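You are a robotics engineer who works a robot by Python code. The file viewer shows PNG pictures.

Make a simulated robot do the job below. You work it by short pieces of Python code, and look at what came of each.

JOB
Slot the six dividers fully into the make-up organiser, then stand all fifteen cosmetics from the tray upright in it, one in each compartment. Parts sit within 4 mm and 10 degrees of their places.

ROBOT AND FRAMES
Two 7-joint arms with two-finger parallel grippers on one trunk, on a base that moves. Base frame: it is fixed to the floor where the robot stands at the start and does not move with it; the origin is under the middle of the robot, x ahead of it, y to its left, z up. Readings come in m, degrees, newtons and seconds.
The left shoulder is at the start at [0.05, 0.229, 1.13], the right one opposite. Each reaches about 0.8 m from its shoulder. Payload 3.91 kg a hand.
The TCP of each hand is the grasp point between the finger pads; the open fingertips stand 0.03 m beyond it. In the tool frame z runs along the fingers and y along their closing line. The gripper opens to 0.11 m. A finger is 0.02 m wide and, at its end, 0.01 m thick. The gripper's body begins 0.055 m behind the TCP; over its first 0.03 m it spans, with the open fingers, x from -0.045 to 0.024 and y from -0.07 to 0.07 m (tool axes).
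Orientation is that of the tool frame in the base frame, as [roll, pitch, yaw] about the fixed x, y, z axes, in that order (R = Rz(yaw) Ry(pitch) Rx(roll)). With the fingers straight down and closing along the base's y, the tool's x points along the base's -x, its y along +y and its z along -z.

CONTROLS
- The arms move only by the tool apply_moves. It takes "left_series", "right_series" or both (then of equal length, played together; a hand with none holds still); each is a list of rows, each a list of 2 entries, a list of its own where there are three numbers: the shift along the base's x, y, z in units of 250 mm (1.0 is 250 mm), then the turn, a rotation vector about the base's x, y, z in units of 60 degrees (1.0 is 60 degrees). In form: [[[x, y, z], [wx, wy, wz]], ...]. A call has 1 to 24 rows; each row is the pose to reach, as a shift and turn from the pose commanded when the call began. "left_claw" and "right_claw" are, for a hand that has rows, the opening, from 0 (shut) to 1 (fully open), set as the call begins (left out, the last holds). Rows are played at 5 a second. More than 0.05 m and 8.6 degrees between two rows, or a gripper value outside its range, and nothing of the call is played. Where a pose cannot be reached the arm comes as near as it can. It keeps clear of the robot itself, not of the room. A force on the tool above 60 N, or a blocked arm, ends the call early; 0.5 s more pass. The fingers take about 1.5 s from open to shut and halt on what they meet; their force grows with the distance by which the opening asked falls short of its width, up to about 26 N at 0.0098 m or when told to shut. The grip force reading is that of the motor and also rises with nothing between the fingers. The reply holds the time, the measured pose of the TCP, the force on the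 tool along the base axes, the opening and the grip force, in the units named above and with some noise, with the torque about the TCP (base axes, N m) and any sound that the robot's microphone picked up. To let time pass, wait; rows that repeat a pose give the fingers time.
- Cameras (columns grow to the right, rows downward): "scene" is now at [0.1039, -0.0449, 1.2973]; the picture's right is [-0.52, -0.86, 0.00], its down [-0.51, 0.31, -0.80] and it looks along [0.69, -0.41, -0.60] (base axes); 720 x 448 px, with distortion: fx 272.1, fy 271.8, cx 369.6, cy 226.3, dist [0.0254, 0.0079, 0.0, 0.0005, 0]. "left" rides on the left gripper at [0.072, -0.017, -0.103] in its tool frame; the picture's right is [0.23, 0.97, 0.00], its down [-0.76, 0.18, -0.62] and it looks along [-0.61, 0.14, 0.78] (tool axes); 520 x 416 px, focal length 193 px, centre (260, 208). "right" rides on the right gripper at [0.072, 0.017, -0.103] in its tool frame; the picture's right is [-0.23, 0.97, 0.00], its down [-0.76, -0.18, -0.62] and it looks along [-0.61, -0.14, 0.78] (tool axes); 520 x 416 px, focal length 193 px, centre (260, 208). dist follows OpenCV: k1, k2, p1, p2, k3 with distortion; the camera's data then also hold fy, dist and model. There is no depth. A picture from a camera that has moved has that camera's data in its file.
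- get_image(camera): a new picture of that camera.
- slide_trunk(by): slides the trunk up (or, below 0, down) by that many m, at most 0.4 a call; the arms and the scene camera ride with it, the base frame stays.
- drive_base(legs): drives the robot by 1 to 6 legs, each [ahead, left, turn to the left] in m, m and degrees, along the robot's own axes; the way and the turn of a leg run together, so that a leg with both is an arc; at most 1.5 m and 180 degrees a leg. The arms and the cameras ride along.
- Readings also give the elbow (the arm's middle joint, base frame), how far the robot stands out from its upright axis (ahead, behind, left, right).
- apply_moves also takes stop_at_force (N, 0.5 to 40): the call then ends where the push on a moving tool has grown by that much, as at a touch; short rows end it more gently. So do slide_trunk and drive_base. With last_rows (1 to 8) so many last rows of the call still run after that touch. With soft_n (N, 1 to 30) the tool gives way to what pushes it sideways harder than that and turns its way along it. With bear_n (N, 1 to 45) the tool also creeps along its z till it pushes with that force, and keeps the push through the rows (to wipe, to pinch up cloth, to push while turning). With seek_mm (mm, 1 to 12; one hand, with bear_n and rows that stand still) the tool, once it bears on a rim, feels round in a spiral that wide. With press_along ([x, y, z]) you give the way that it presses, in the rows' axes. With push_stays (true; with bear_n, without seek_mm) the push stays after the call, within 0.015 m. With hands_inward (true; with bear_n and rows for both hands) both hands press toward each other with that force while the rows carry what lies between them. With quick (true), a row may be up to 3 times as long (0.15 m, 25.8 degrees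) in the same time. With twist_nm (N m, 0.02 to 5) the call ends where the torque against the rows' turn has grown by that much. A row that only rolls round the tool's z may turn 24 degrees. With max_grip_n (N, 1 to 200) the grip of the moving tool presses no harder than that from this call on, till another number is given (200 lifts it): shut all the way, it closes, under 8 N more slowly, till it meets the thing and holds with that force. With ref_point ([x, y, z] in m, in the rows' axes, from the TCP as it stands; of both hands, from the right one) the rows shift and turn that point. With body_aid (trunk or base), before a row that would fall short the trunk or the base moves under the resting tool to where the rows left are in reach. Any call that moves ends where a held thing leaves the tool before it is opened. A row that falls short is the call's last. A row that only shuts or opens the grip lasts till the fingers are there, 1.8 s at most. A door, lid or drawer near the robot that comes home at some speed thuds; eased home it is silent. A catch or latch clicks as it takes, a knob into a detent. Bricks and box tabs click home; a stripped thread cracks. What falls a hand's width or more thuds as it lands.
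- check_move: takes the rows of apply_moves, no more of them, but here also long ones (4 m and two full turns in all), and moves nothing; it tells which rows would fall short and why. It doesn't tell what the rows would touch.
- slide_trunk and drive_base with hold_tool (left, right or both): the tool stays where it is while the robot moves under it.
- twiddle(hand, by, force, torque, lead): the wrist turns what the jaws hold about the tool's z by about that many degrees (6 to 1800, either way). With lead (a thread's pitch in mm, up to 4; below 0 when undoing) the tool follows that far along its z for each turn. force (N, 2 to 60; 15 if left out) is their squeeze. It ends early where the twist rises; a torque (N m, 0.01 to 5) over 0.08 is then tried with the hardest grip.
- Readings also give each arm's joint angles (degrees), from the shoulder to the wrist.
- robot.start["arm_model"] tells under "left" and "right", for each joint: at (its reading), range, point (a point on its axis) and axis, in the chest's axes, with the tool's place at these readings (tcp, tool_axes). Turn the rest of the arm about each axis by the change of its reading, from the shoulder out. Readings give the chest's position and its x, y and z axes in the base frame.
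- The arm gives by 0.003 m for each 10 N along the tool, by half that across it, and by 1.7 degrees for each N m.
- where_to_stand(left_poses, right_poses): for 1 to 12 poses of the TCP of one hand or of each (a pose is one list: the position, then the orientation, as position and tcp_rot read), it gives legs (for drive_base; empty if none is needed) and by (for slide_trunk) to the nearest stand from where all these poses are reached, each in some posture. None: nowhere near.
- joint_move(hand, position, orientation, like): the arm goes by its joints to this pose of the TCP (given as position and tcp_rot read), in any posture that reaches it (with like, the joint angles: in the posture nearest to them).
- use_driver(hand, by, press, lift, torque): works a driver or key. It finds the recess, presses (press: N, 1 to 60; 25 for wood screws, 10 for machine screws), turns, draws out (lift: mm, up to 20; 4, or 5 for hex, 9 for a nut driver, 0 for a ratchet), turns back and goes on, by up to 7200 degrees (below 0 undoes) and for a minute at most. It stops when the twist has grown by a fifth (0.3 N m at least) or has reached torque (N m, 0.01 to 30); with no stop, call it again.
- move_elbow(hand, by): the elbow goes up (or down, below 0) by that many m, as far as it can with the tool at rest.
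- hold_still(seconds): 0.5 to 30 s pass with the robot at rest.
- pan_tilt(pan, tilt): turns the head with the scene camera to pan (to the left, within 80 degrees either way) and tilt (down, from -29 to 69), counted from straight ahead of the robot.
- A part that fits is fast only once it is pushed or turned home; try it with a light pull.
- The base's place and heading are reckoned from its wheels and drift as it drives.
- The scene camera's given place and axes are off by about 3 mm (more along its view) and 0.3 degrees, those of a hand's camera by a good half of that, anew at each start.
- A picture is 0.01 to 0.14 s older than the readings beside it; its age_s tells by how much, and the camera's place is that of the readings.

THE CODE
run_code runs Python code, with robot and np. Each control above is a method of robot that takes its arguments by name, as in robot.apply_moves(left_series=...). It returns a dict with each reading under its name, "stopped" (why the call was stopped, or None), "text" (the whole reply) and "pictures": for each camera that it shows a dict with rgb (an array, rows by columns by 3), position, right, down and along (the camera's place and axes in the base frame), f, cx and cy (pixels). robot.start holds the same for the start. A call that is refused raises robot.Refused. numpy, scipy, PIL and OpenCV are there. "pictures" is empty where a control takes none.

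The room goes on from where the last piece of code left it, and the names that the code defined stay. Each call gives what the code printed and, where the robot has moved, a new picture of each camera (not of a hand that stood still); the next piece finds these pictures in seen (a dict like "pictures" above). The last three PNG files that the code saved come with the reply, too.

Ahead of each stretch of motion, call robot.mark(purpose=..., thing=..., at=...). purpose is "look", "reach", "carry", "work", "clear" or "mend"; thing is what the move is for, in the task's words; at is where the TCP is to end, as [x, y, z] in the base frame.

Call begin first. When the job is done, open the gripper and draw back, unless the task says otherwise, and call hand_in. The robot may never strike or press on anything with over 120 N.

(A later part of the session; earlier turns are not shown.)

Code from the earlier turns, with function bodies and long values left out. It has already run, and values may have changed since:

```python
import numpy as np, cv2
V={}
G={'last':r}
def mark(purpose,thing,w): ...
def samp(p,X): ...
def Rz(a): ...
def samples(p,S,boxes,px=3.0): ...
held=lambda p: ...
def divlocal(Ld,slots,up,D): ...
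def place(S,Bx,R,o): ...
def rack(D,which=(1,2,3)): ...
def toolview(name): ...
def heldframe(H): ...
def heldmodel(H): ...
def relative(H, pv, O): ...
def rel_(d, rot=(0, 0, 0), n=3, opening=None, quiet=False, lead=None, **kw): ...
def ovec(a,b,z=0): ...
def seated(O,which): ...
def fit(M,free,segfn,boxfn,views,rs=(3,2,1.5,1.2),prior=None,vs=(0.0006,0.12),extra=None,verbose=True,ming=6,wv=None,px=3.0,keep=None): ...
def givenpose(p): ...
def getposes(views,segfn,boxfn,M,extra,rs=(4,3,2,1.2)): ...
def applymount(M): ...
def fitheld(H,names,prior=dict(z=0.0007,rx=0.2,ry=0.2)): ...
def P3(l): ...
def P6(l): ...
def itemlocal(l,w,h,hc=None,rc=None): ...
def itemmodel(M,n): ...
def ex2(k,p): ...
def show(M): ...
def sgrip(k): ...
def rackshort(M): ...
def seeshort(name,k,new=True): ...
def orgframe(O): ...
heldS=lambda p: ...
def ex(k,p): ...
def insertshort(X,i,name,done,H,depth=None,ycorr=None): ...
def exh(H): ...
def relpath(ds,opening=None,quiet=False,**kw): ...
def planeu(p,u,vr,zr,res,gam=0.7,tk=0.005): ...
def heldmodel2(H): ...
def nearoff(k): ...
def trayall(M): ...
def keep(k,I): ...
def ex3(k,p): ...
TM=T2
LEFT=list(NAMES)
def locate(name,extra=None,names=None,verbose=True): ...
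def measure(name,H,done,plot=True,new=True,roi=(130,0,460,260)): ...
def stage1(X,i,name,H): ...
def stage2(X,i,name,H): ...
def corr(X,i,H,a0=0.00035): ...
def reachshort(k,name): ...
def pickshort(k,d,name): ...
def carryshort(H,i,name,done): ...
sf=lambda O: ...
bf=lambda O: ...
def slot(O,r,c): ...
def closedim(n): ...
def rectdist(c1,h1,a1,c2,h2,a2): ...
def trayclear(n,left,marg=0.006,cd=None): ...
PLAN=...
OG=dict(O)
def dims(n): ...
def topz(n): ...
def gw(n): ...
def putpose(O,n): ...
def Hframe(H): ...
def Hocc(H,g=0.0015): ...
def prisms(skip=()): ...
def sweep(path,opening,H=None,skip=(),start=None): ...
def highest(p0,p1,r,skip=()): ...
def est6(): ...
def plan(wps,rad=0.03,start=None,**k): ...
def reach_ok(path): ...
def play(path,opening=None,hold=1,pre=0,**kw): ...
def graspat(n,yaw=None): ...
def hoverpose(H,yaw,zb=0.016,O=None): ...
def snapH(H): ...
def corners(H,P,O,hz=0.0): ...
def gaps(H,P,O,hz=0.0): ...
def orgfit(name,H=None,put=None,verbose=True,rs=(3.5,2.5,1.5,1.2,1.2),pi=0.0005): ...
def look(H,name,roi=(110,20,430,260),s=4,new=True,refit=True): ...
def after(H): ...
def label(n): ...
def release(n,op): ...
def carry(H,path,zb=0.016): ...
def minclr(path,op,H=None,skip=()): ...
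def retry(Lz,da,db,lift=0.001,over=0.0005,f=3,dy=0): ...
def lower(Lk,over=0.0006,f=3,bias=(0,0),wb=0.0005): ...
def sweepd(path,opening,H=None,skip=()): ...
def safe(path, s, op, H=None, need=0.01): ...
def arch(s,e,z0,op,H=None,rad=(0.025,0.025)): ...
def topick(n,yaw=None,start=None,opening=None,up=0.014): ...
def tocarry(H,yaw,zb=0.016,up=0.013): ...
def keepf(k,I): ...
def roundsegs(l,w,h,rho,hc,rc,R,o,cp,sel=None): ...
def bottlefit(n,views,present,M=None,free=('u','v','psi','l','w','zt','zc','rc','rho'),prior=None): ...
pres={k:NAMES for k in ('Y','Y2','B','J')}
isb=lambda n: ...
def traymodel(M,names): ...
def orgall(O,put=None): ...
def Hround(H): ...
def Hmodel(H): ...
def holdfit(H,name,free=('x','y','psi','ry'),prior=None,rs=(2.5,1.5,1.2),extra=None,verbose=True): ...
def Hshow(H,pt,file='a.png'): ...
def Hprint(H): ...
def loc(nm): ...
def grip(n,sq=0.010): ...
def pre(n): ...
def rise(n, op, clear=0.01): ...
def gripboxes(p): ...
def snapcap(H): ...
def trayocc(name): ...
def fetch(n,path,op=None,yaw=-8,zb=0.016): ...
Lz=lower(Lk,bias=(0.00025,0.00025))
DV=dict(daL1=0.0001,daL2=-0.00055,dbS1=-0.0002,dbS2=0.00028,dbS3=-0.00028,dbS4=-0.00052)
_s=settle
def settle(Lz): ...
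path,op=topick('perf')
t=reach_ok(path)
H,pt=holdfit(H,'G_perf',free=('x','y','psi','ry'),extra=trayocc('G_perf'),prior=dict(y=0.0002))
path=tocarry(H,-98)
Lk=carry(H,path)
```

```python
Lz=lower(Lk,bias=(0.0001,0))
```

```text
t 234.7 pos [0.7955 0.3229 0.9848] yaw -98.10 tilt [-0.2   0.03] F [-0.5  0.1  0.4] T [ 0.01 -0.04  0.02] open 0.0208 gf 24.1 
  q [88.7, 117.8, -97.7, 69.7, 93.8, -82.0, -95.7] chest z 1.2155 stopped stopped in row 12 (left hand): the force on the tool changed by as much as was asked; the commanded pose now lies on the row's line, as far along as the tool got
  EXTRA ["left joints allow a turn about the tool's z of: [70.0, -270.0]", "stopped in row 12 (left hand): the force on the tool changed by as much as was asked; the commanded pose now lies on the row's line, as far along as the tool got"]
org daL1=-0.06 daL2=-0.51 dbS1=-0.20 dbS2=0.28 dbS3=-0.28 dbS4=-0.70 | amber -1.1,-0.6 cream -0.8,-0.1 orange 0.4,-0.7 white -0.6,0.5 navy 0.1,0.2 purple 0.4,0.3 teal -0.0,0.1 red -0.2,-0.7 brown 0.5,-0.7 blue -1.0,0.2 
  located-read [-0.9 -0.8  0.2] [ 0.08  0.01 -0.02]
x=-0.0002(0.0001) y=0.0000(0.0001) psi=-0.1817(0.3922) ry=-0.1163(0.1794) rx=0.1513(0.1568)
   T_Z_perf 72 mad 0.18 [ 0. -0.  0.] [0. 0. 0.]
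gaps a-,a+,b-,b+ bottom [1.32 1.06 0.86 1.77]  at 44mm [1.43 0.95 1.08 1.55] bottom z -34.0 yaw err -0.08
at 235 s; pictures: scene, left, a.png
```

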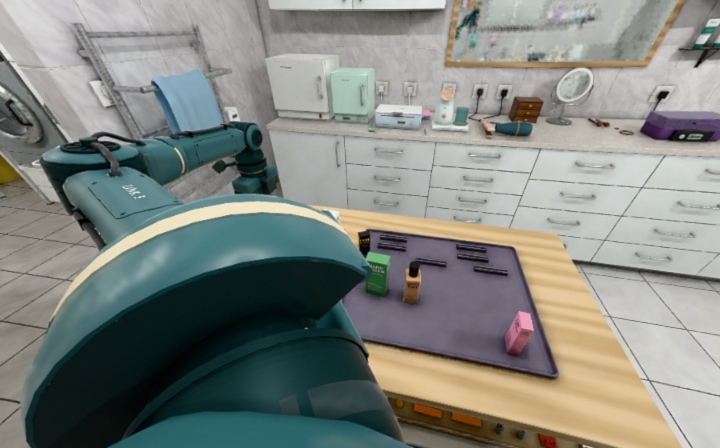

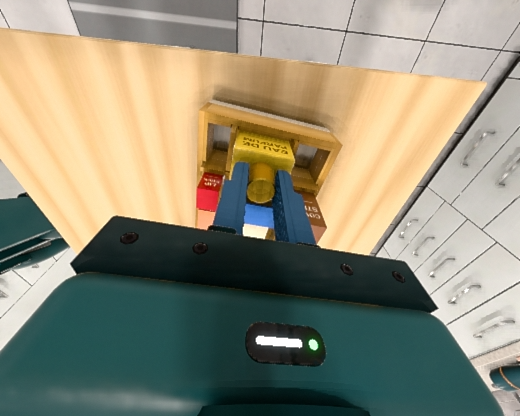

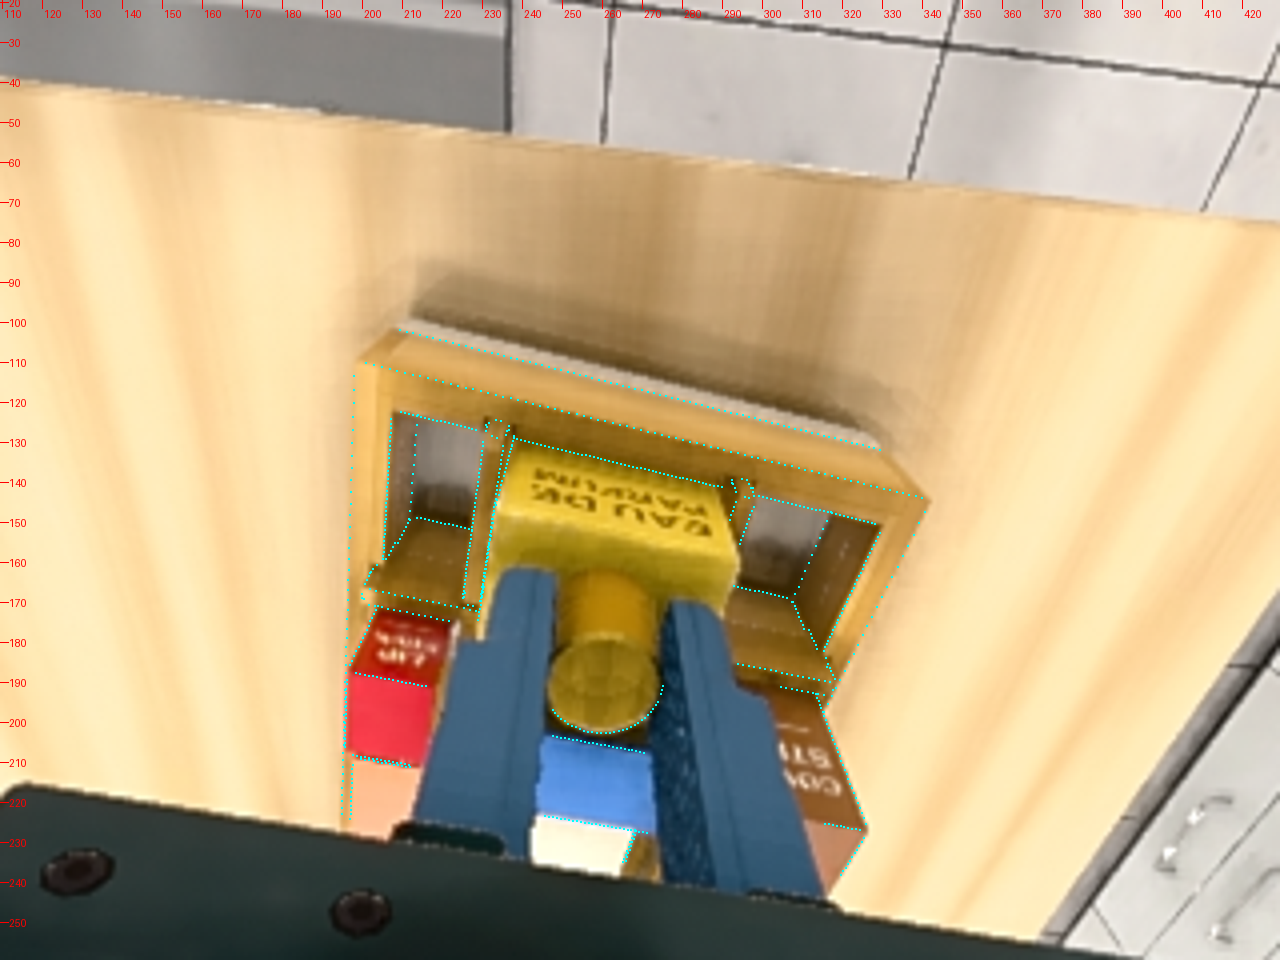

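```python
PLAN['pink']=('f',5,'w','B',0.0138,0)
settle(Lz)
path,op=topick('pink',yaw=TM['psi_pink']-90); t=reach_ok(path); print(t)
if 'every row' in t:
    release('perf',op); H,path=fetch('pink',path,yaw=-8); Hprint(H); print(G['last']['left_gripper_force'])
    if H and G['ok'] and G['last']['left_gripper_force']>15: Lk=carry(H,path); print(Lk['da'],Lk['db']); Hprint(Lk['H'])
```

```text
z 1.023 18 rows [('fing', 'pink', 6.0), ('fing', 'perf', 8.3), ('fing', 'brown', 10.4), ('fing', 'perfcap', 12.6), ('fing', 'blue', 12.8), ('fing', 'red', 14.4)]  []
every row is in reach
t 235.4 pos [0.7955 0.3229 0.9847] yaw -98.10 tilt [-0.2   0.03] F [ 0.2 -0.8  0.4] T [-0.01 -0.01  0.01] open 0.0478 gf 0.1 
  q [88.7, 117.8, -97.7, 69.7, 93.8, -82.0, -95.7] chest z 1.2155 stopped None
  EXTRA ["left joints allow a turn about the tool's z of: [70.0, -270.0]"]
read-aim [ 0.4 -0.3  1.6]
t 239.4 pos [ 0.5946 -0.2892  0.97  ] yaw -94.90 tilt [-0.07  0.31] F [-0.1 -0.2  0.4] T [-0.   -0.02 -0.01] open 0.0478 gf 0.0 
  q [82.6, 47.6, -90.1, 103.6, 84.1, -85.7, 12.2] chest z 1.213 stopped None
  EXTRA ["left joints allow a turn about the tool's z of: [180.0, -160.0]"]
zf=0.8652(0.0000)
   P_pink 93 mad 0.11 [ 0.2  0.3 -0.5] [ 0.   -0.09  0.02]
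tcp-aim [ 0.7 -0.   1. ]
t 240.2 pos [ 0.5947 -0.2889  0.97  ] yaw -94.90 tilt [-0.07  0.31] F [-0.3 -0.6 -0.3] T [-0.   -0.02 -0.01] open 0.0345 gf 23.0 
  q [82.6, 47.6, -90.1, 103.6, 84.0, -85.7, 12.2] chest z 1.213 stopped None
  EXTRA ["left joints allow a turn about the tool's z of: [180.0, -160.0]"]
u_pink=0.5941(0.0009) v_pink=-0.2888(0.0009) psi_pink=-4.9947(0.4139)
   G_pink 76 mad 0.15 [ 0.  -0.  -1.6] [-0.05 -0.03  0.  ]
x=-0.0001(0.0001) y=0.0000(0.0001) psi=0.0034(0.1636) ry=0.1695(0.0865) rx=0.0837(0.0942)
   T_G_pink 157 mad 0.11 [ 0. -0. -0.] [-0. -0.  0.]
in hand: bottom [  0.61  -0.28 103.3 ] top [ 0.12 -0.56 16.25] x-axis 90.1
tcp [ 0.5948 -0.289   0.9685] est [ 0.5943 -0.2889  0.9684]
x=-0.0000(0.0001) y=-0.0000(0.0001) ry=0.0254(0.0865)
   T_G_pink 142 mad 0.10 [ 0.  0. -0.] [-0. -0. -0.]
pink hover [ 0.7551  0.3287  1.0323 -8.1    -0.0171 -0.1204]
z 1.090 20 rows [('item', 'org', 5.9), ('item', 'perf', 6.4), ('item', 'red', 6.8), ('item', 'blue', 8.0), ('item', 'skincap', 14.0), ('item', 'green', 15.2)]  []
every row is in reach
in hand: bottom [  0.62  -0.36 103.3 ] top [ 0.09 -0.36 16.25] x-axis 90.0
23.0
read-aim [-0.5  0.3  0.6]
t 244.9 pos [0.7546 0.329  1.0329] yaw -8.10 tilt [0.01 0.1 ] F [ 0.3 -0.5  0.7] T [ 0.01 -0.01  0.01] open 0.0345 gf 22.7 
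  q [86.7, 126.5, -87.7, 80.3, 92.2, -90.0, -3.3] chest z 1.2126 stopped None
  EXTRA ["left joints allow a turn about the tool's z of: [170.0, -170.0]"]
org daL1=-0.00 daL2=-0.73 dbS1=-0.22 dbS2=0.23 dbS3=0.03 dbS4=-0.45 | amber -1.4,-0.6 cream -1.0,-0.4 orange 0.7,-0.7 white -0.3,0.5 navy -0.7,0.6 purple 0.5,0.1 teal -0.0,0.1 red -0.1,-0.6 brown 0.5,-0.7 blue -1.2,-0.4 perf 0.1,-0.6 
  located-read [ 0.3 -1.1 -0.6] [0.02 0.03 0.15]
x=0.0001(0.0001) y=-0.0002(0.0001) psi=0.0047(0.0776) ry=0.0186(0.0813)
   T_H_pink 159 mad 0.26 [-0.  0. -0.] [-0. -0. -0.]
gaps a-,a+,b-,b+ bottom [0.21 1.62 0.58 1.81]  at 44mm [0.55 1.28 0.66 1.73] bottom z 15.6 yaw err -0.17
0.0005717375812246055 0.0005840420244706684
in hand: bottom [  0.75  -0.54 103.3 ] top [ 0.23 -0.54 16.25] x-axis 90.0
at 245 s; pictures: scene, left, b.png, a.png
```

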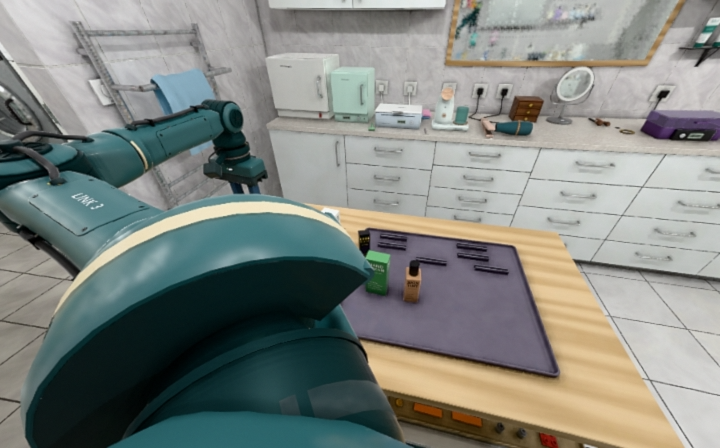

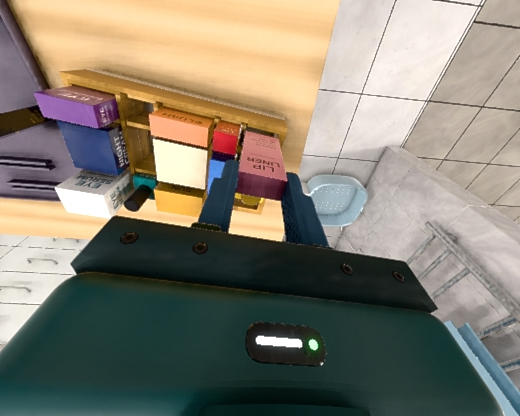

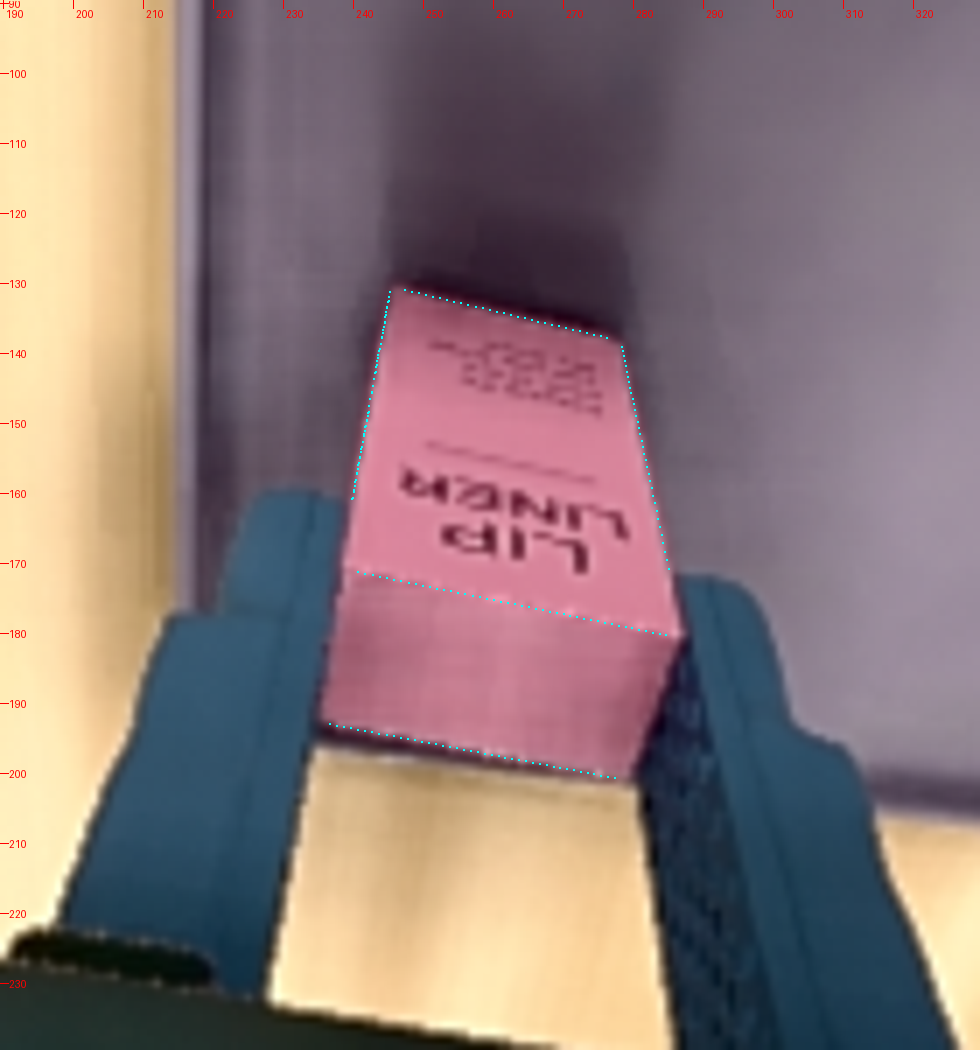

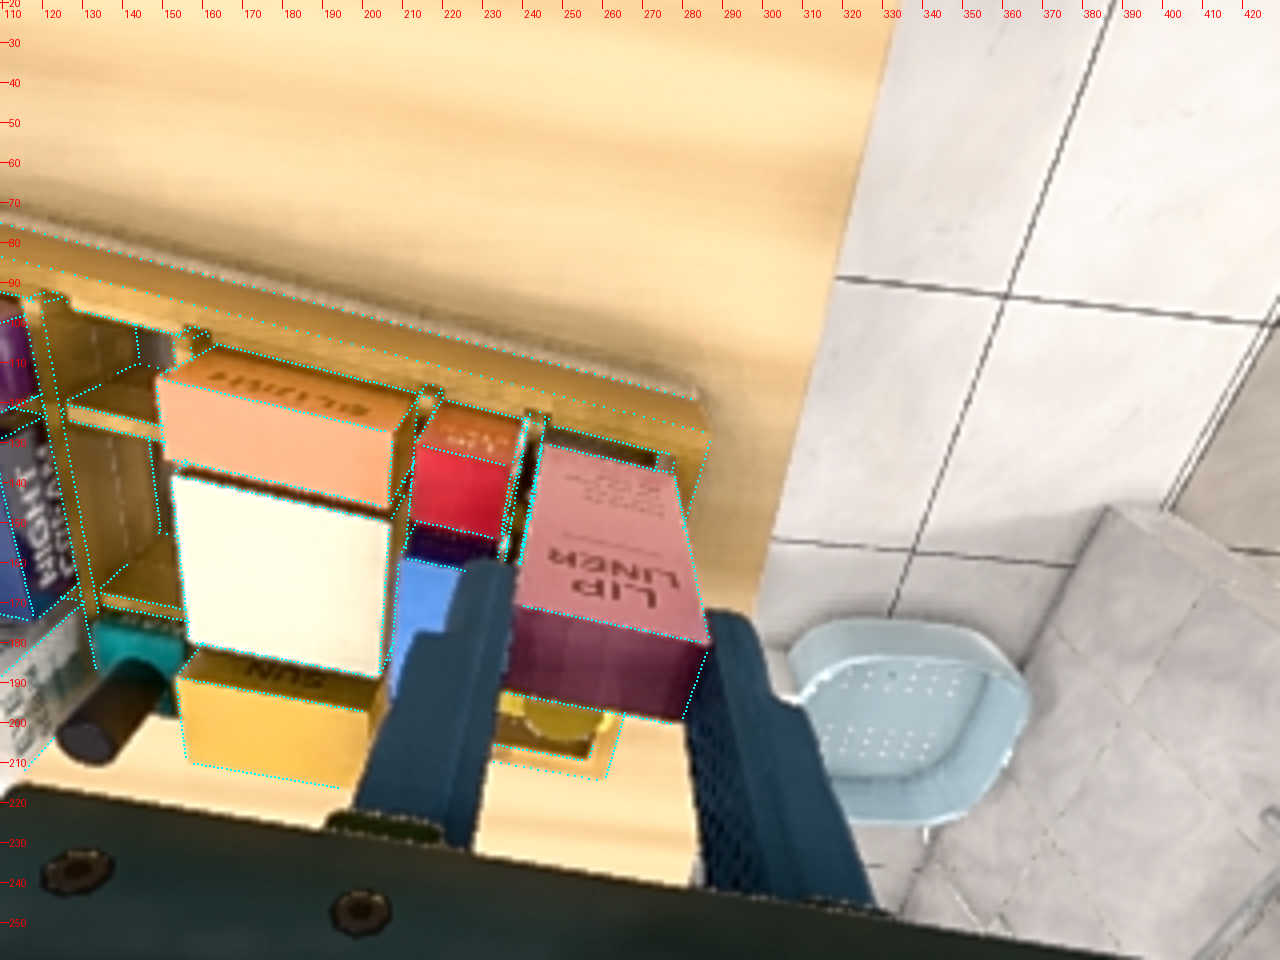

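```python
Lz=lower(Lk,bias=(-0.0002,-0.0001))
```

```text
t 247.7 pos [0.7552 0.3297 0.9838] yaw -7.90 tilt [-0.21 -0.07] F [-0.2 -0.4  2.4] T [ 0.02 -0.    0.04] open 0.0345 gf 22.6 
  q [89.3, 125.9, -97.1, 79.6, 91.9, -82.5, -3.6] chest z 1.2126 stopped None
  EXTRA ["left joints allow a turn about the tool's z of: [160.0, -170.0]"]
org daL1=-0.00 daL2=-0.86 dbS1=-0.07 dbS2=0.23 dbS3=-0.00 dbS4=-0.49 | amber -1.1,-0.5 cream -1.1,-0.1 orange 0.8,-0.5 white -0.5,0.7 navy 0.7,0.5 purple 0.4,0.4 teal -0.0,0.1 red -0.2,-0.4 brown 0.5,-0.7 blue -1.2,0.0 perf 0.1,-0.6 
  located-read [-0.1 -0.5 -1.3] [0.2  0.16 0.  ]
x=0.0001(0.0001) y=-0.0001(0.0001) psi=0.0152(0.0778) ry=0.1501(0.1798)
   T_Z_pink 97 mad 0.14 [-0. -0. -0.] [ 0. -0.  0.]
gaps a-,a+,b-,b+ bottom [0.2  1.62 1.72 0.71]  at 44mm [0.61 1.22 1.83 0.6 ] bottom z -34.2 yaw err -0.19
at 248 s; pictures: scene, left, a.png
```

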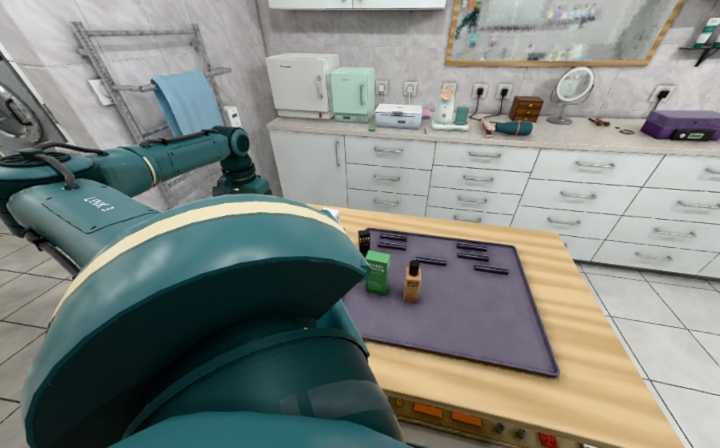

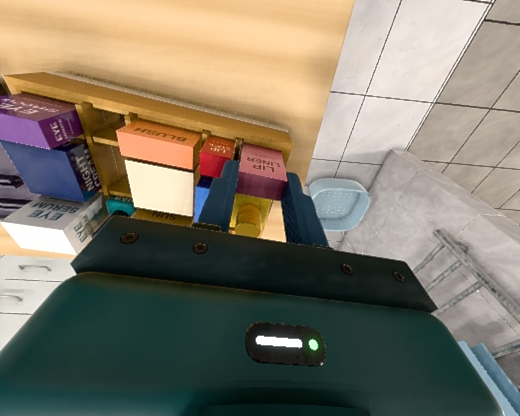

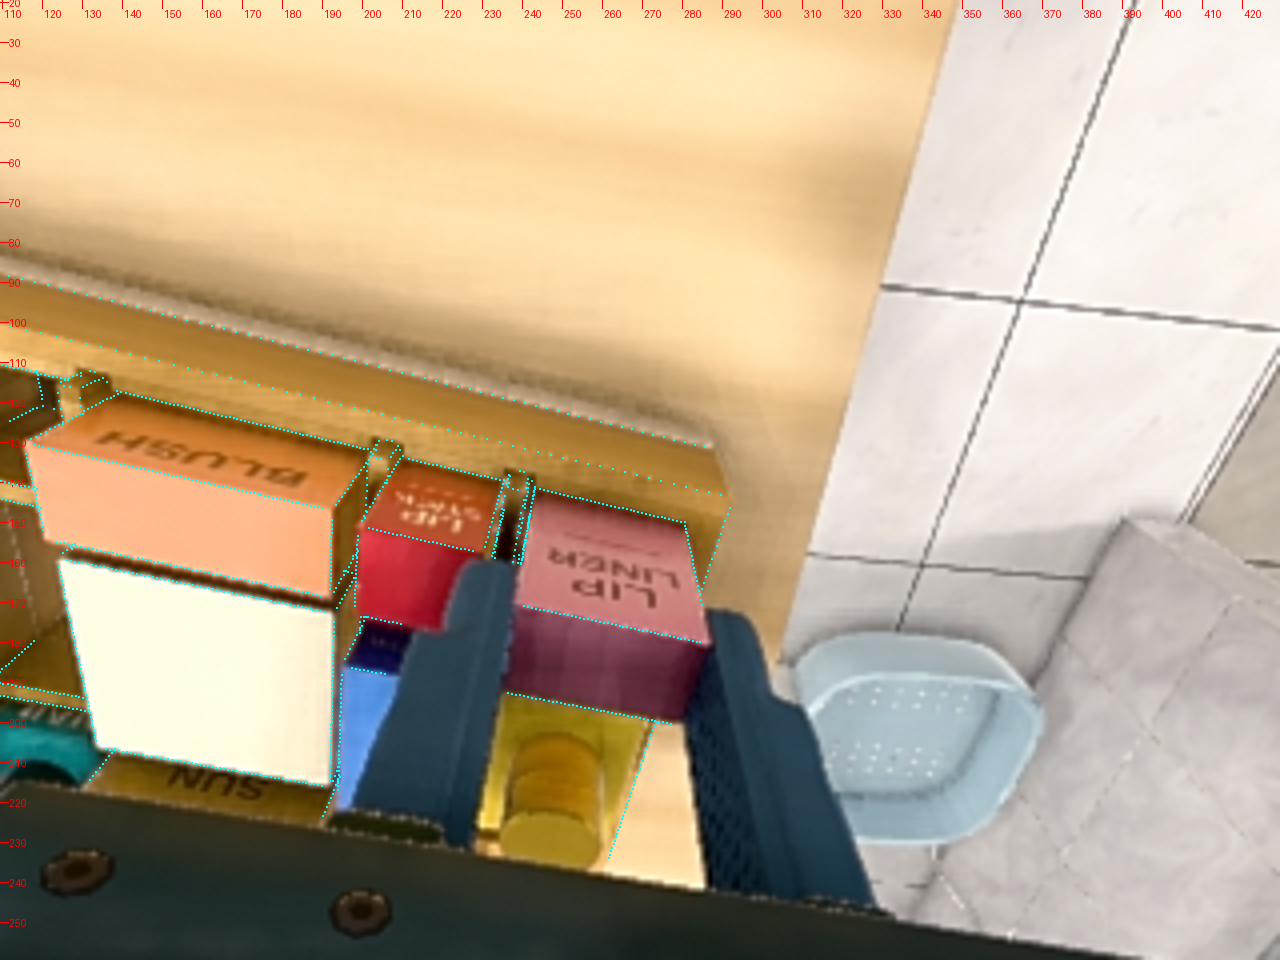

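```python
pres['G_perf']=['skin','green','black','pink','perf']
MS,Wd=bottlefit('skin',['G_perf','P_amber','P_navy'],pres,dict(TM,rho_skin=0.0021)); Wd.save('c.png')
if abs(MS['zc_skin']-TM['zc_skin'])<0.002:
    TM['zc_skin']=float(MS['zc_skin']); TM['psi_skin']=float(MS['psi_skin'])
    settle(Lz)
    path,op=topick('skin',opening=0.043); t=reach_ok(path); print(t)
    if 'every row' in t:
        release('pink',op); H,path=fetch('skin',path,yaw=-98); Hprint(H)
```

```text
u_skin=0.6746(0.0000) v_skin=-0.0849(0.0000) psi_skin=5.6072(0.1243) l_skin=0.0362(0.0001) w_skin=0.0323(0.0001) zt_skin=0.9421(0.0002) zc_skin=0.9749(0.0003) rc_skin=0.0106(0.0000) rho_skin=0.0028(0.0002)
   G_perf 717 mad 0.19 [-0.6 -0.6 -0.5] [ 0.07 -0.1  -0.02]
   P_amber 1348 mad 0.21 [-0.1 -0.6 -0.4] [-0.   -0.06  0.01]
   P_navy 1498 mad 0.20 [-0.8  1.7  0.9] [-0.15  0.03  0.04]
z 1.039 14 rows [('fing', 'red', 2.5), ('fing', 'pink', 3.4), ('fing', 'blue', 3.7), ('fing', 'perf', 7.9), ('fing', 'skin', 10.1), ('fing', 'skincap', 10.6)]  []
every row is in reach
t 248.3 pos [0.754  0.33   0.9816] yaw -8.60 tilt [-0.11 -0.08] F [-0.7 -0.1 -0.4] T [-0.01  0.02 -0.01] open 0.0435 gf 0.0 
  q [89.3, 125.9, -97.3, 79.7, 91.9, -82.3, -4.0] chest z 1.2125 stopped None
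  EXTRA ["left joints allow a turn about the tool's z of: [160.0, -170.0]"]
read-aim [-1.4 -0.1 -1.2]
t 251.5 pos [ 0.6732 -0.085   0.9787] yaw 5.80 tilt [ 0.11 -0.09] F [0.3 0.3 0.4] T [-0.   -0.02  0.01] open 0.0435 gf 0.0 
  q [74.5, 87.5, -82.4, 119.5, 85.4, -83.6, 88.9] chest z 1.2112 stopped None
  EXTRA ["left joints allow a turn about the tool's z of: [260.0, -80.0]"]
zf=0.8652(0.0000)
   P_skin 103 mad 0.20 [ 0.   0.9 -0.9] [ 0.01 -0.04 -0.02]
tcp-aim [-1.3  0.7 -2. ]
t 252.3 pos [ 0.6732 -0.0848  0.9788] yaw 5.80 tilt [ 0.02 -0.2 ] F [0.6 0.4 0.2] T [ 0.02 -0.02 -0.03] open 0.0209 gf 23.6 
  q [74.5, 87.5, -82.4, 119.6, 85.4, -83.6, 88.9] chest z 1.2112 stopped None
  EXTRA ["left joints allow a turn about the tool's z of: [260.0, -80.0]"]
zf=0.8652(0.0000)
   G_skin 138 mad 0.20 [-0.   0.8 -0.8] [ 0.05 -0.01  0.01]
x=0.0001(0.0003) y=0.0001(0.0001) psi=0.5906(0.4083) ry=-0.1910(0.1802) rx=0.3850(0.1097)
   T_G_skin 102 mad 0.15 [-0. -0.  0.] [-0.  0.  0.]
in hand: bottom [ -1.02  -0.83 112.88] top [-1.07  0.01  3.18] x-axis -179.21
tcp [ 0.6732 -0.0839  0.9781] est [ 0.6746 -0.0849  0.9799]
x=0.0001(0.0002) y=-0.0002(0.0001) psi=0.7741(0.4106) ry=-0.1188(0.1770)
   T_G_skin 103 mad 0.23 [-0.  0. -0.] [-0.  0. -0.]
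skin hover [  0.8409   0.3172   1.0419 -96.5341   0.0319  -0.0041]
z 1.111 19 rows [('item', 'org', 5.9), ('item', 'perf', 6.2), ('item', 'brown', 6.6), ('item', 'blue', 9.7), ('item', 'perfcap', 19.1), ('item', 'green', 29.6)]  []
every row is in reach
in hand: bottom [ -1.12  -0.52 112.87] top [-0.95 -0.52  3.17] x-axis -178.43
at 252 s; pictures: scene, left, c.png, b.png
```

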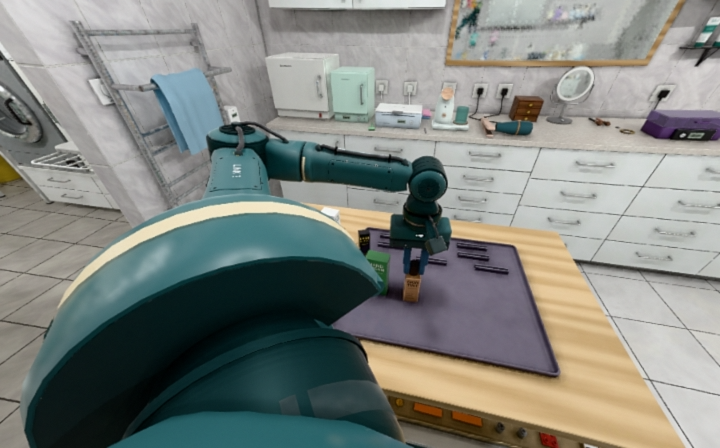

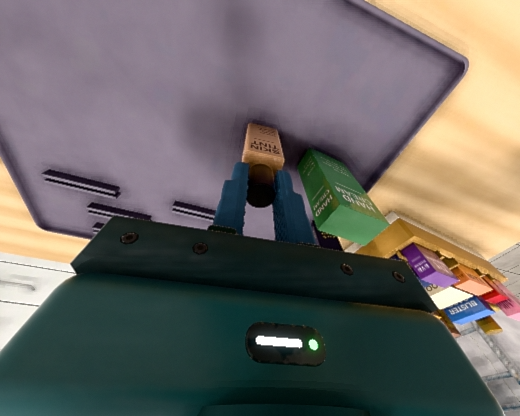

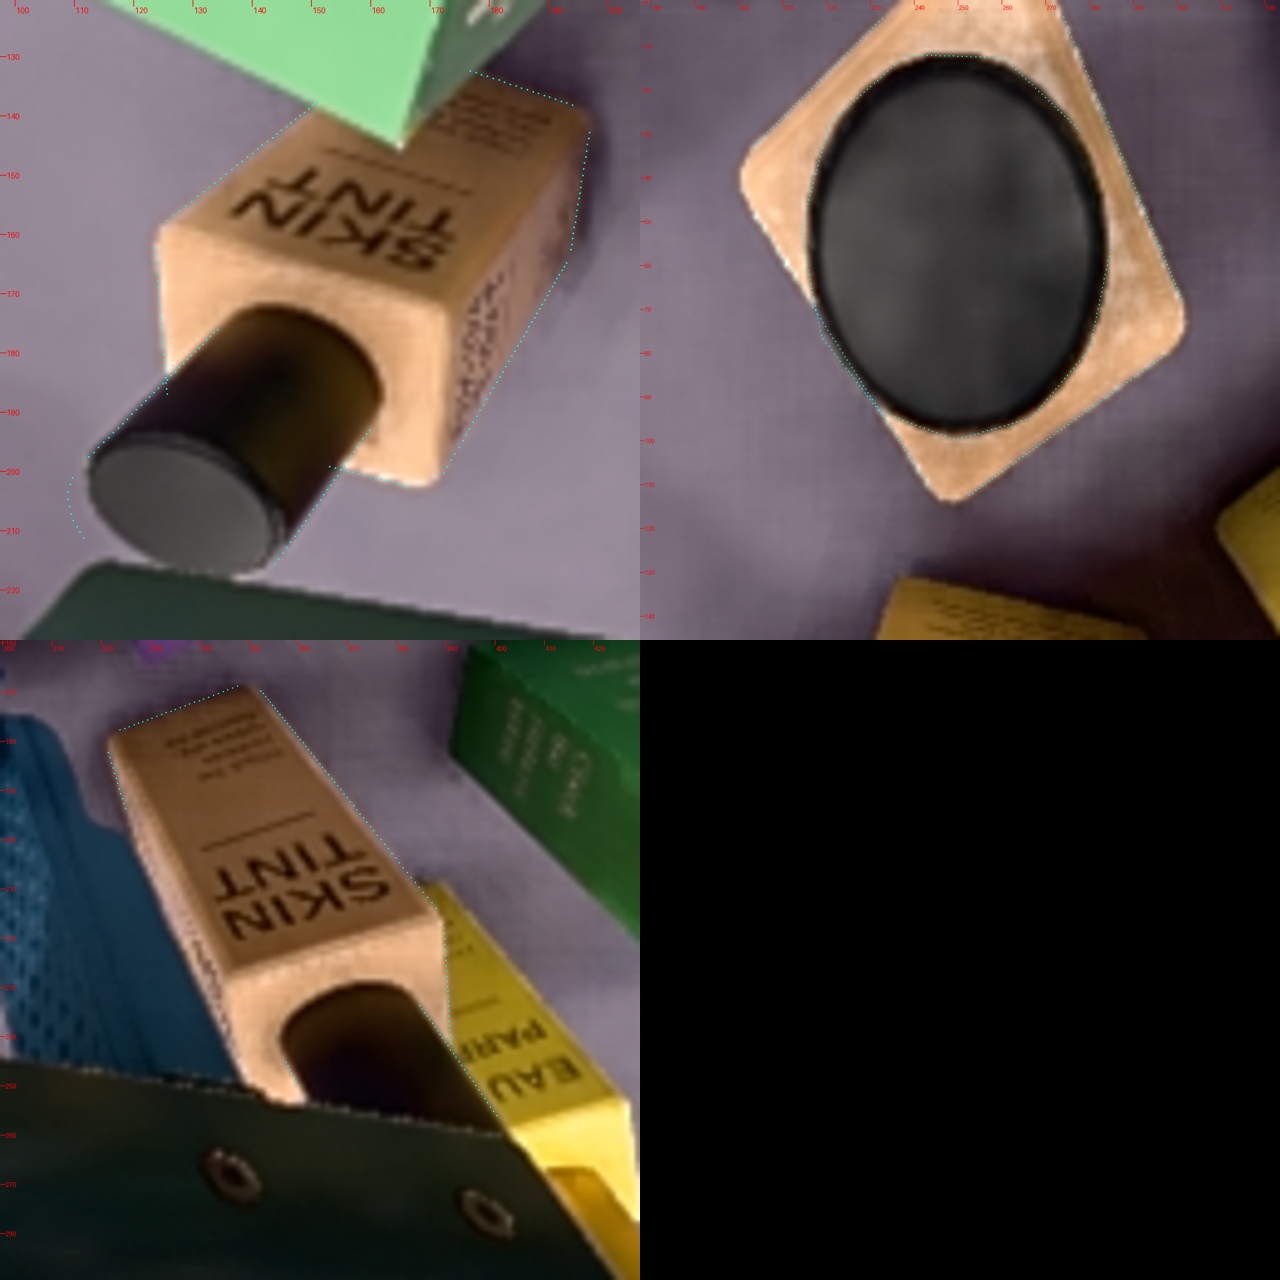

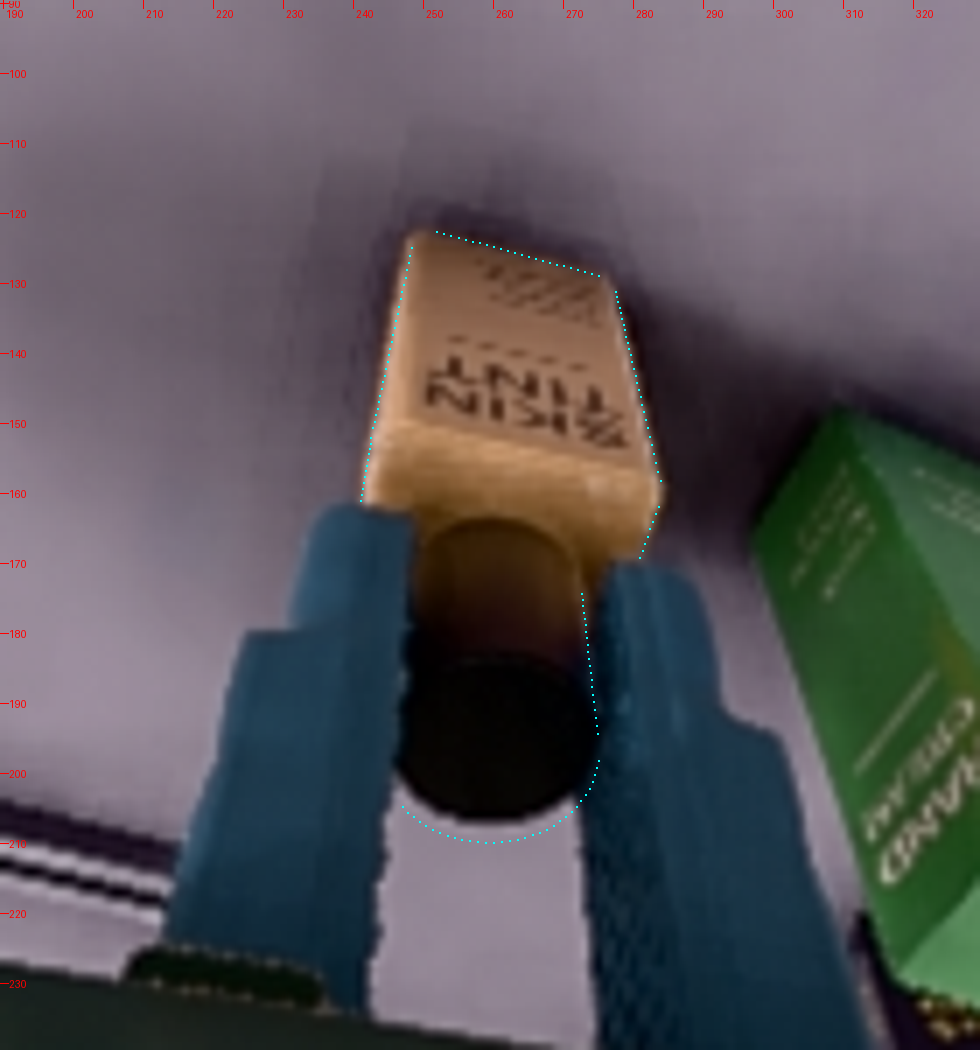

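```python
TM['zc_skin']=0.9712
Pq=loc('P_skin') if False else None
H0=snapcap(H); R,o=Hframe(H0); H0['R0']=Rz(-1.4)@R; Hprint(H0)
for nm in ('P_skin','G_skin'):
    Hq,pt=holdfit(H0,nm,free=('x','y','psi','ry'),prior=dict(y=0.001,psi=3)); Hprint(Hq); Hshow(Hq,pt,'a.png' if nm[0]=='P' else 'b.png')
```

```text
in hand: bottom [ -1.12  -0.3  112.87] top [-0.95 -0.3   6.85] x-axis -179.83
x=-0.0005(0.0001) y=-0.0001(0.0001) psi=-1.9428(0.3228) ry=0.3315(0.1184)
   T_P_skin 165 mad 0.23 [0. 0. 0.] [ 0. -0. -0.]
in hand: bottom [ -1.13  -0.33 112.88] top [-1.58 -0.32  6.86] x-axis 178.22
x=-0.0005(0.0001) y=-0.0001(0.0001) psi=1.9766(0.4416) ry=0.2500(0.1246)
   T_G_skin 101 mad 0.19 [0. 0. 0.] [-0.  0. -0.]
in hand: bottom [ -1.24  -0.43 112.88] top [-1.53 -0.45  6.86] x-axis -177.86
at 252 s; pictures: a.png, b.png
```

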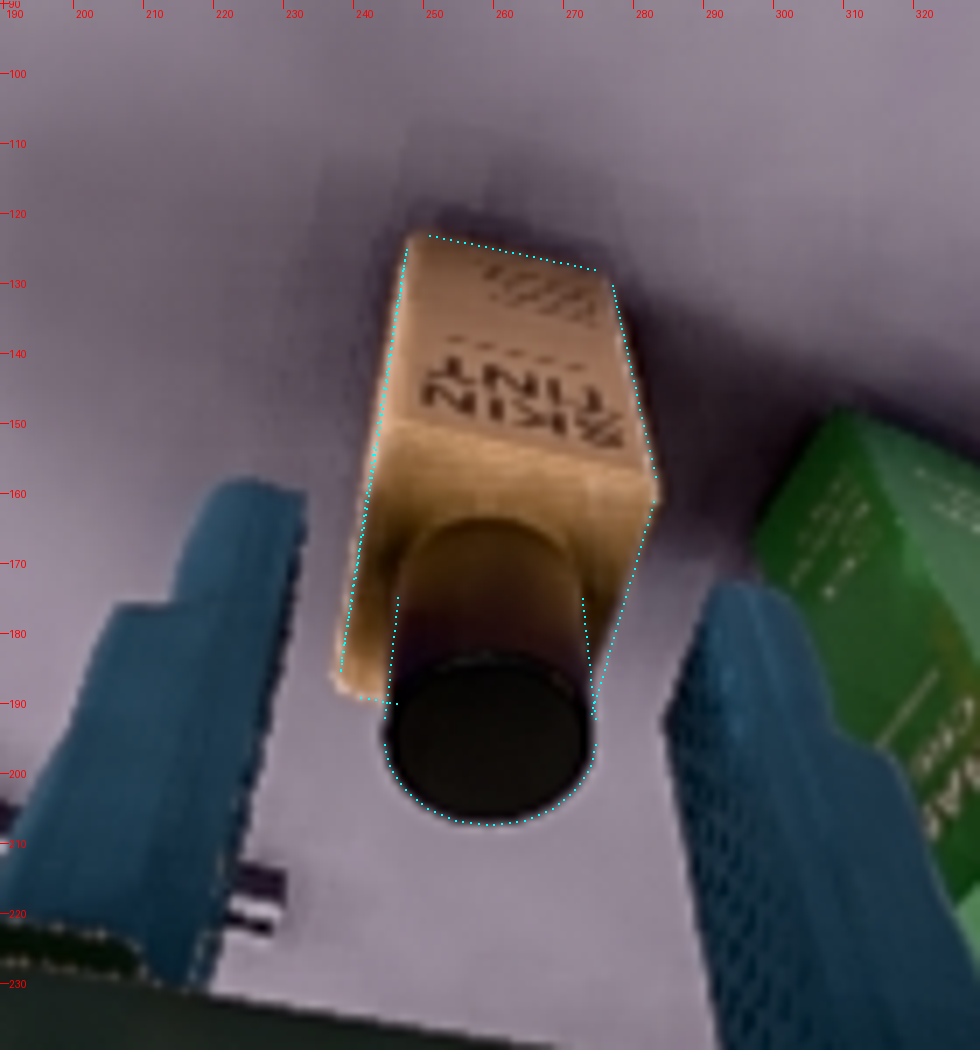

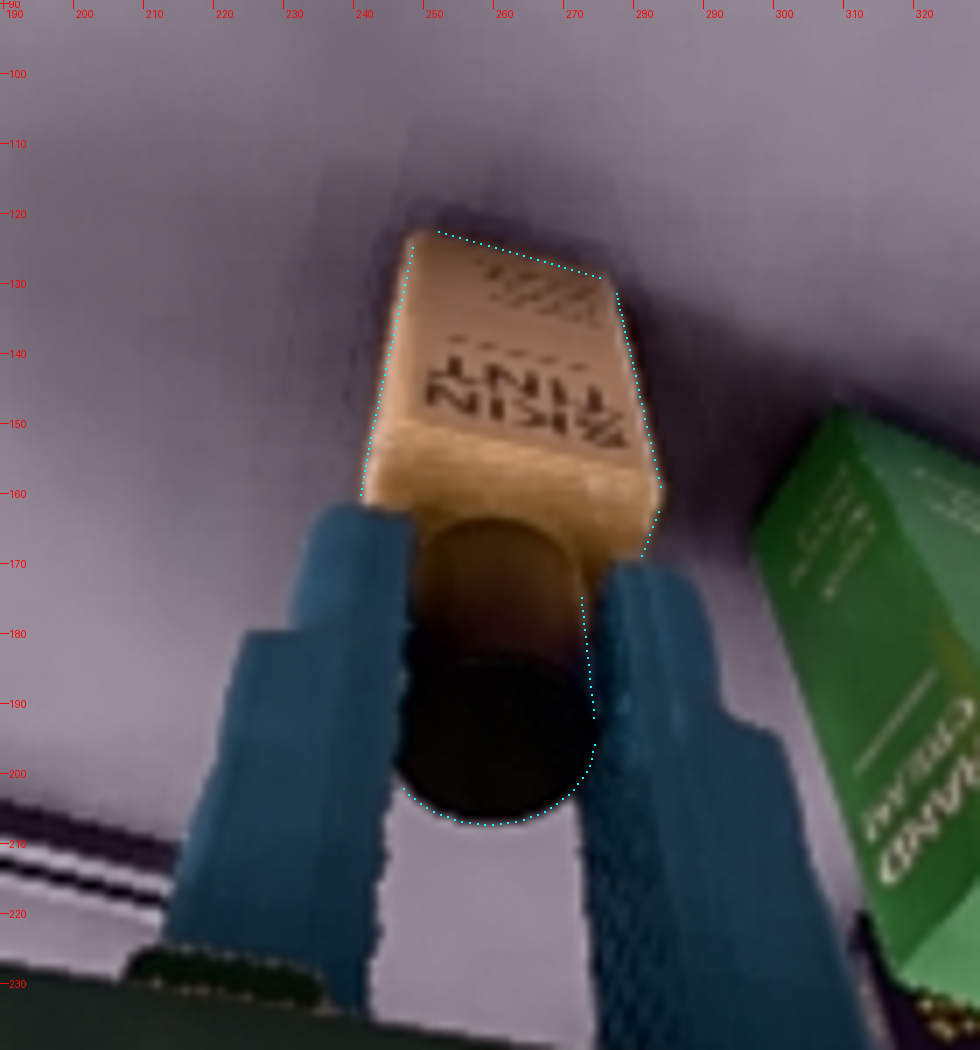

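```python
import cv2
def gray(n): return cv2.resize(V[n]['rgb'][126:158,246:282].astype(np.float32).mean(2),None,fx=4,fy=4,interpolation=cv2.INTER_CUBIC)
w=np.eye(2,3,dtype=np.float32); cc,w=cv2.findTransformECC(gray('P_skin'),gray('G_skin'),w,cv2.MOTION_EUCLIDEAN,(3,200,1e-6),None,5); print(cc,np.degrees(np.arctan2(w[1,0],w[0,0])),w[:,2]/4)
H,pt=holdfit(H0,'G_skin',free=('x','y','ry'),prior=dict(y=0.0002,ry=0.15)); Hprint(H)
path=tocarry(H,-98)
if G['ok'] and abs(np.degrees(np.arctan2(w[1,0],w[0,0])))<0.8:
    mark('carry',label('skin'),path[-1]-[0,0,0.0505,0,0,0]); play(path)
    Lk=look(H,'H_skin',refit=False,roi=(190,80,340,240),s=7); print(Lk['da'],Lk['db'])
    Hq,pt=holdfit(H,'H_skin',free=('x','y','psi','ry'),prior=dict(y=0.0005,psi=1)); Hprint(Hq)
```

```text
0.9801042901039398 -0.42070636 [0.1234 0.1388]
x=-0.0004(0.0001) y=0.0000(0.0001) ry=0.1790(0.1003)
   T_G_skin 100 mad 0.26 [ 0. -0.  0.] [-0. -0. -0.]
in hand: bottom [ -1.21  -0.25 112.88] top [-1.37 -0.26  6.85] x-axis -179.83
skin hover [  0.8407   0.3174   1.0419 -97.9341  -0.0301   0.005 ]
z 1.111 19 rows [('item', 'org', 5.9), ('item', 'perf', 6.2), ('item', 'brown', 6.9), ('item', 'blue', 9.7), ('item', 'perfcap', 19.1), ('item', 'green', 29.1)]  []
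every row is in reach
read-aim [ 0.4 -0.1  0.1]
t 256.6 pos [0.8411 0.3173 1.042 ] yaw -98.20 tilt [-0.13 -0.18] F [ 0.  -0.3 -0.6] T [0.01 0.01 0.02] open 0.0208 gf 24.1 
  q [79.7, 108.3, -82.4, 55.3, 94.0, -90.0, -100.0] chest z 1.2141 stopped None
  EXTRA ["left joints allow a turn about the tool's z of: [70.0, -270.0]"]
org daL1=0.06 daL2=-0.48 dbS1=-0.27 dbS2=0.28 dbS3=-0.28 dbS4=-0.56 | amber -0.9,-0.6 cream -1.1,-0.4 orange 0.6,-0.6 white -0.5,0.6 navy 0.4,0.4 purple 0.6,0.3 teal -0.0,0.1 red 0.0,-0.4 brown 0.5,-0.7 blue -1.2,0.1 perf 0.1,-0.6 pink -0.0,0.5 
  located-read [-0.  -0.6 -0.7] [ 0.08 -0.03  0.17]
gaps a-,a+,b-,b+ bottom [1.85 0.11 1.11 1.41]  at 44mm [1.65 0.31 1.15 1.37] bottom z 15.0 yaw err 0.07
-0.0007889738837776438 0.000136565850781406
x=-0.0006(0.0002) y=-0.0006(0.0001) psi=0.0919(0.3820) ry=0.4995(0.1292)
   T_H_skin 100 mad 0.13 [0. 0. 0.] [-0.  0. -0.]
in hand: bottom [ -0.89  -0.86 112.88] top [-1.65 -0.87  6.86] x-axis -179.74
at 257 s; pictures: scene, left, a.png
```

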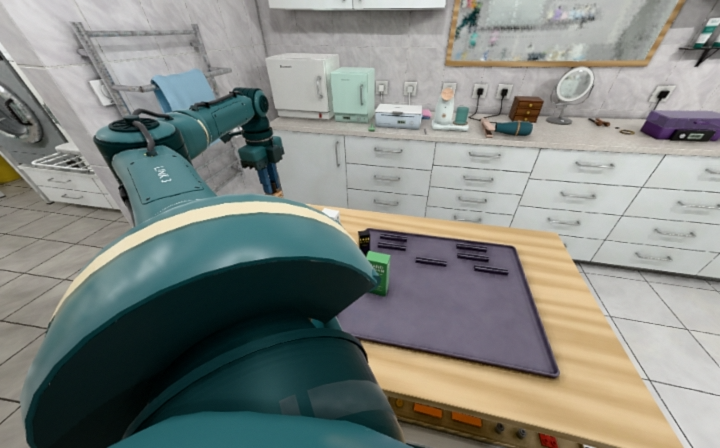

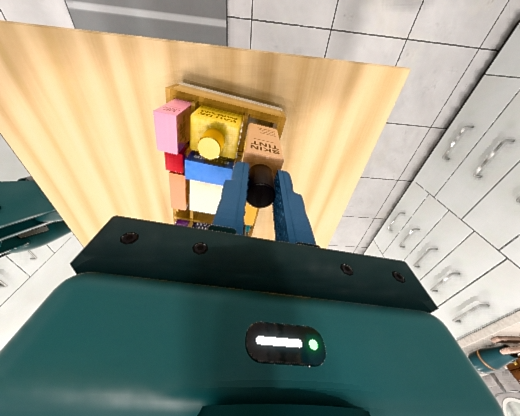

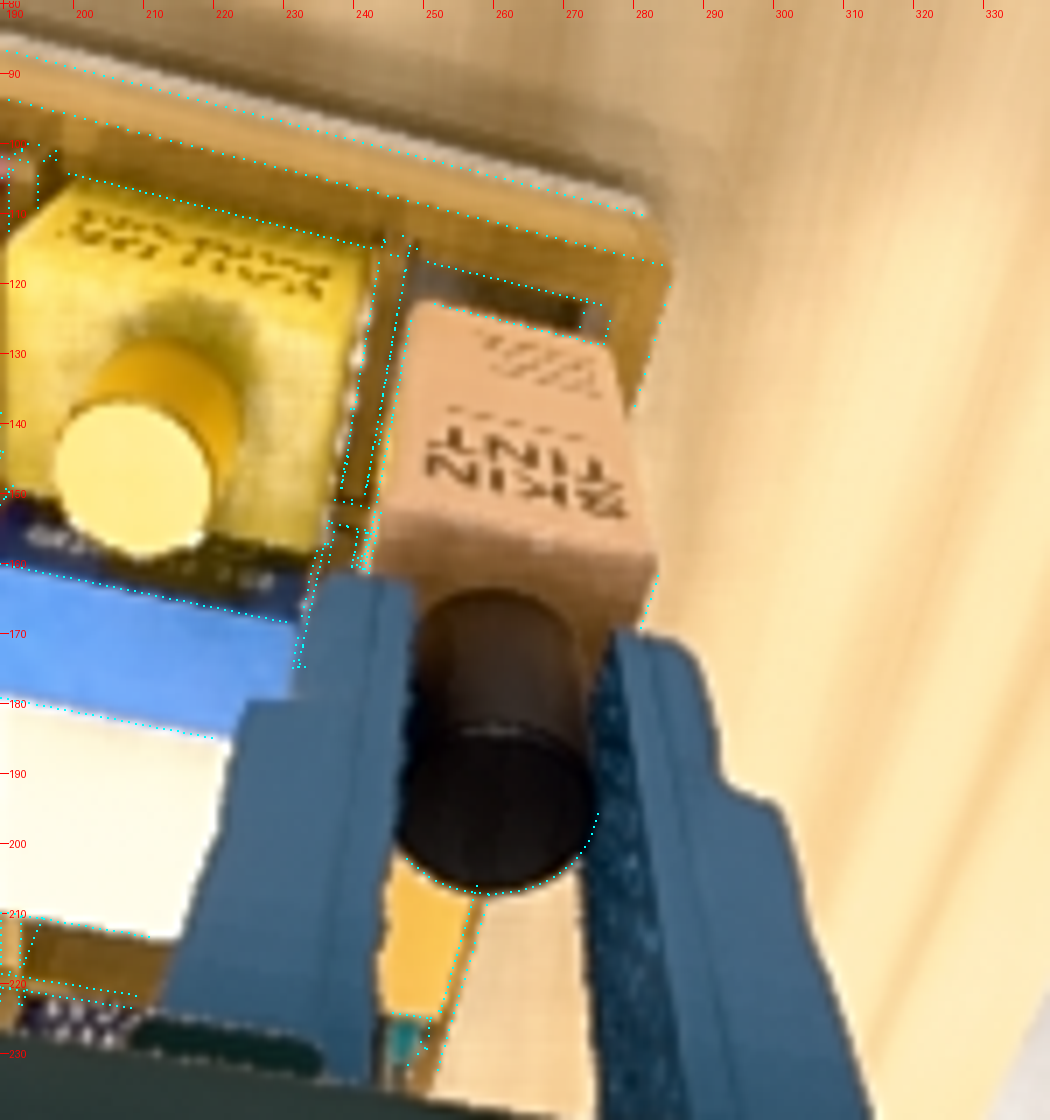

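```python
Lz=lower(Lk,bias=(0.0003,-0.0001))
```

```text
t 259.3 pos [0.8409 0.3172 0.9922] yaw -98.10 tilt [-0.13 -0.18] F [ 0.1 -0.2 -0.4] T [-0.05 -0.02 -0.04] open 0.0208 gf 24.0 
  q [81.1, 107.6, -93.9, 55.1, 99.5, -81.4, -100.4] chest z 1.2141 stopped None
  EXTRA ["left joints allow a turn about the tool's z of: [70.0, -270.0]"]
org daL1=-0.12 daL2=-0.22 dbS1=-0.20 dbS2=0.28 dbS3=-0.28 dbS4=-0.49 | amber -1.0,-0.5 cream -1.1,-0.1 orange 0.6,-0.7 white -0.5,0.6 navy 0.4,0.4 purple 0.4,0.3 teal -0.0,0.1 red -0.2,-0.2 brown 0.5,-0.7 blue -1.1,0.2 perf 0.1,-0.6 pink -0.1,0.6 
  located-read [-0.1 -0.3  0.1] [0.04 0.   0.12]
x=-0.0002(0.0001) y=-0.0001(0.0001) psi=0.2942(0.3593) ry=0.1874(0.1783) rx=0.4158(0.0983)
   T_Z_skin 74 mad 0.15 [-0.  0. -0.] [-0. -0. -0.]
gaps a-,a+,b-,b+ bottom [0.3  1.24 1.01 1.3 ]  at 44mm [0.45 1.09 1.07 1.24] bottom z -34.0 yaw err 0.32
at 259 s; pictures: scene, left, a.png
```

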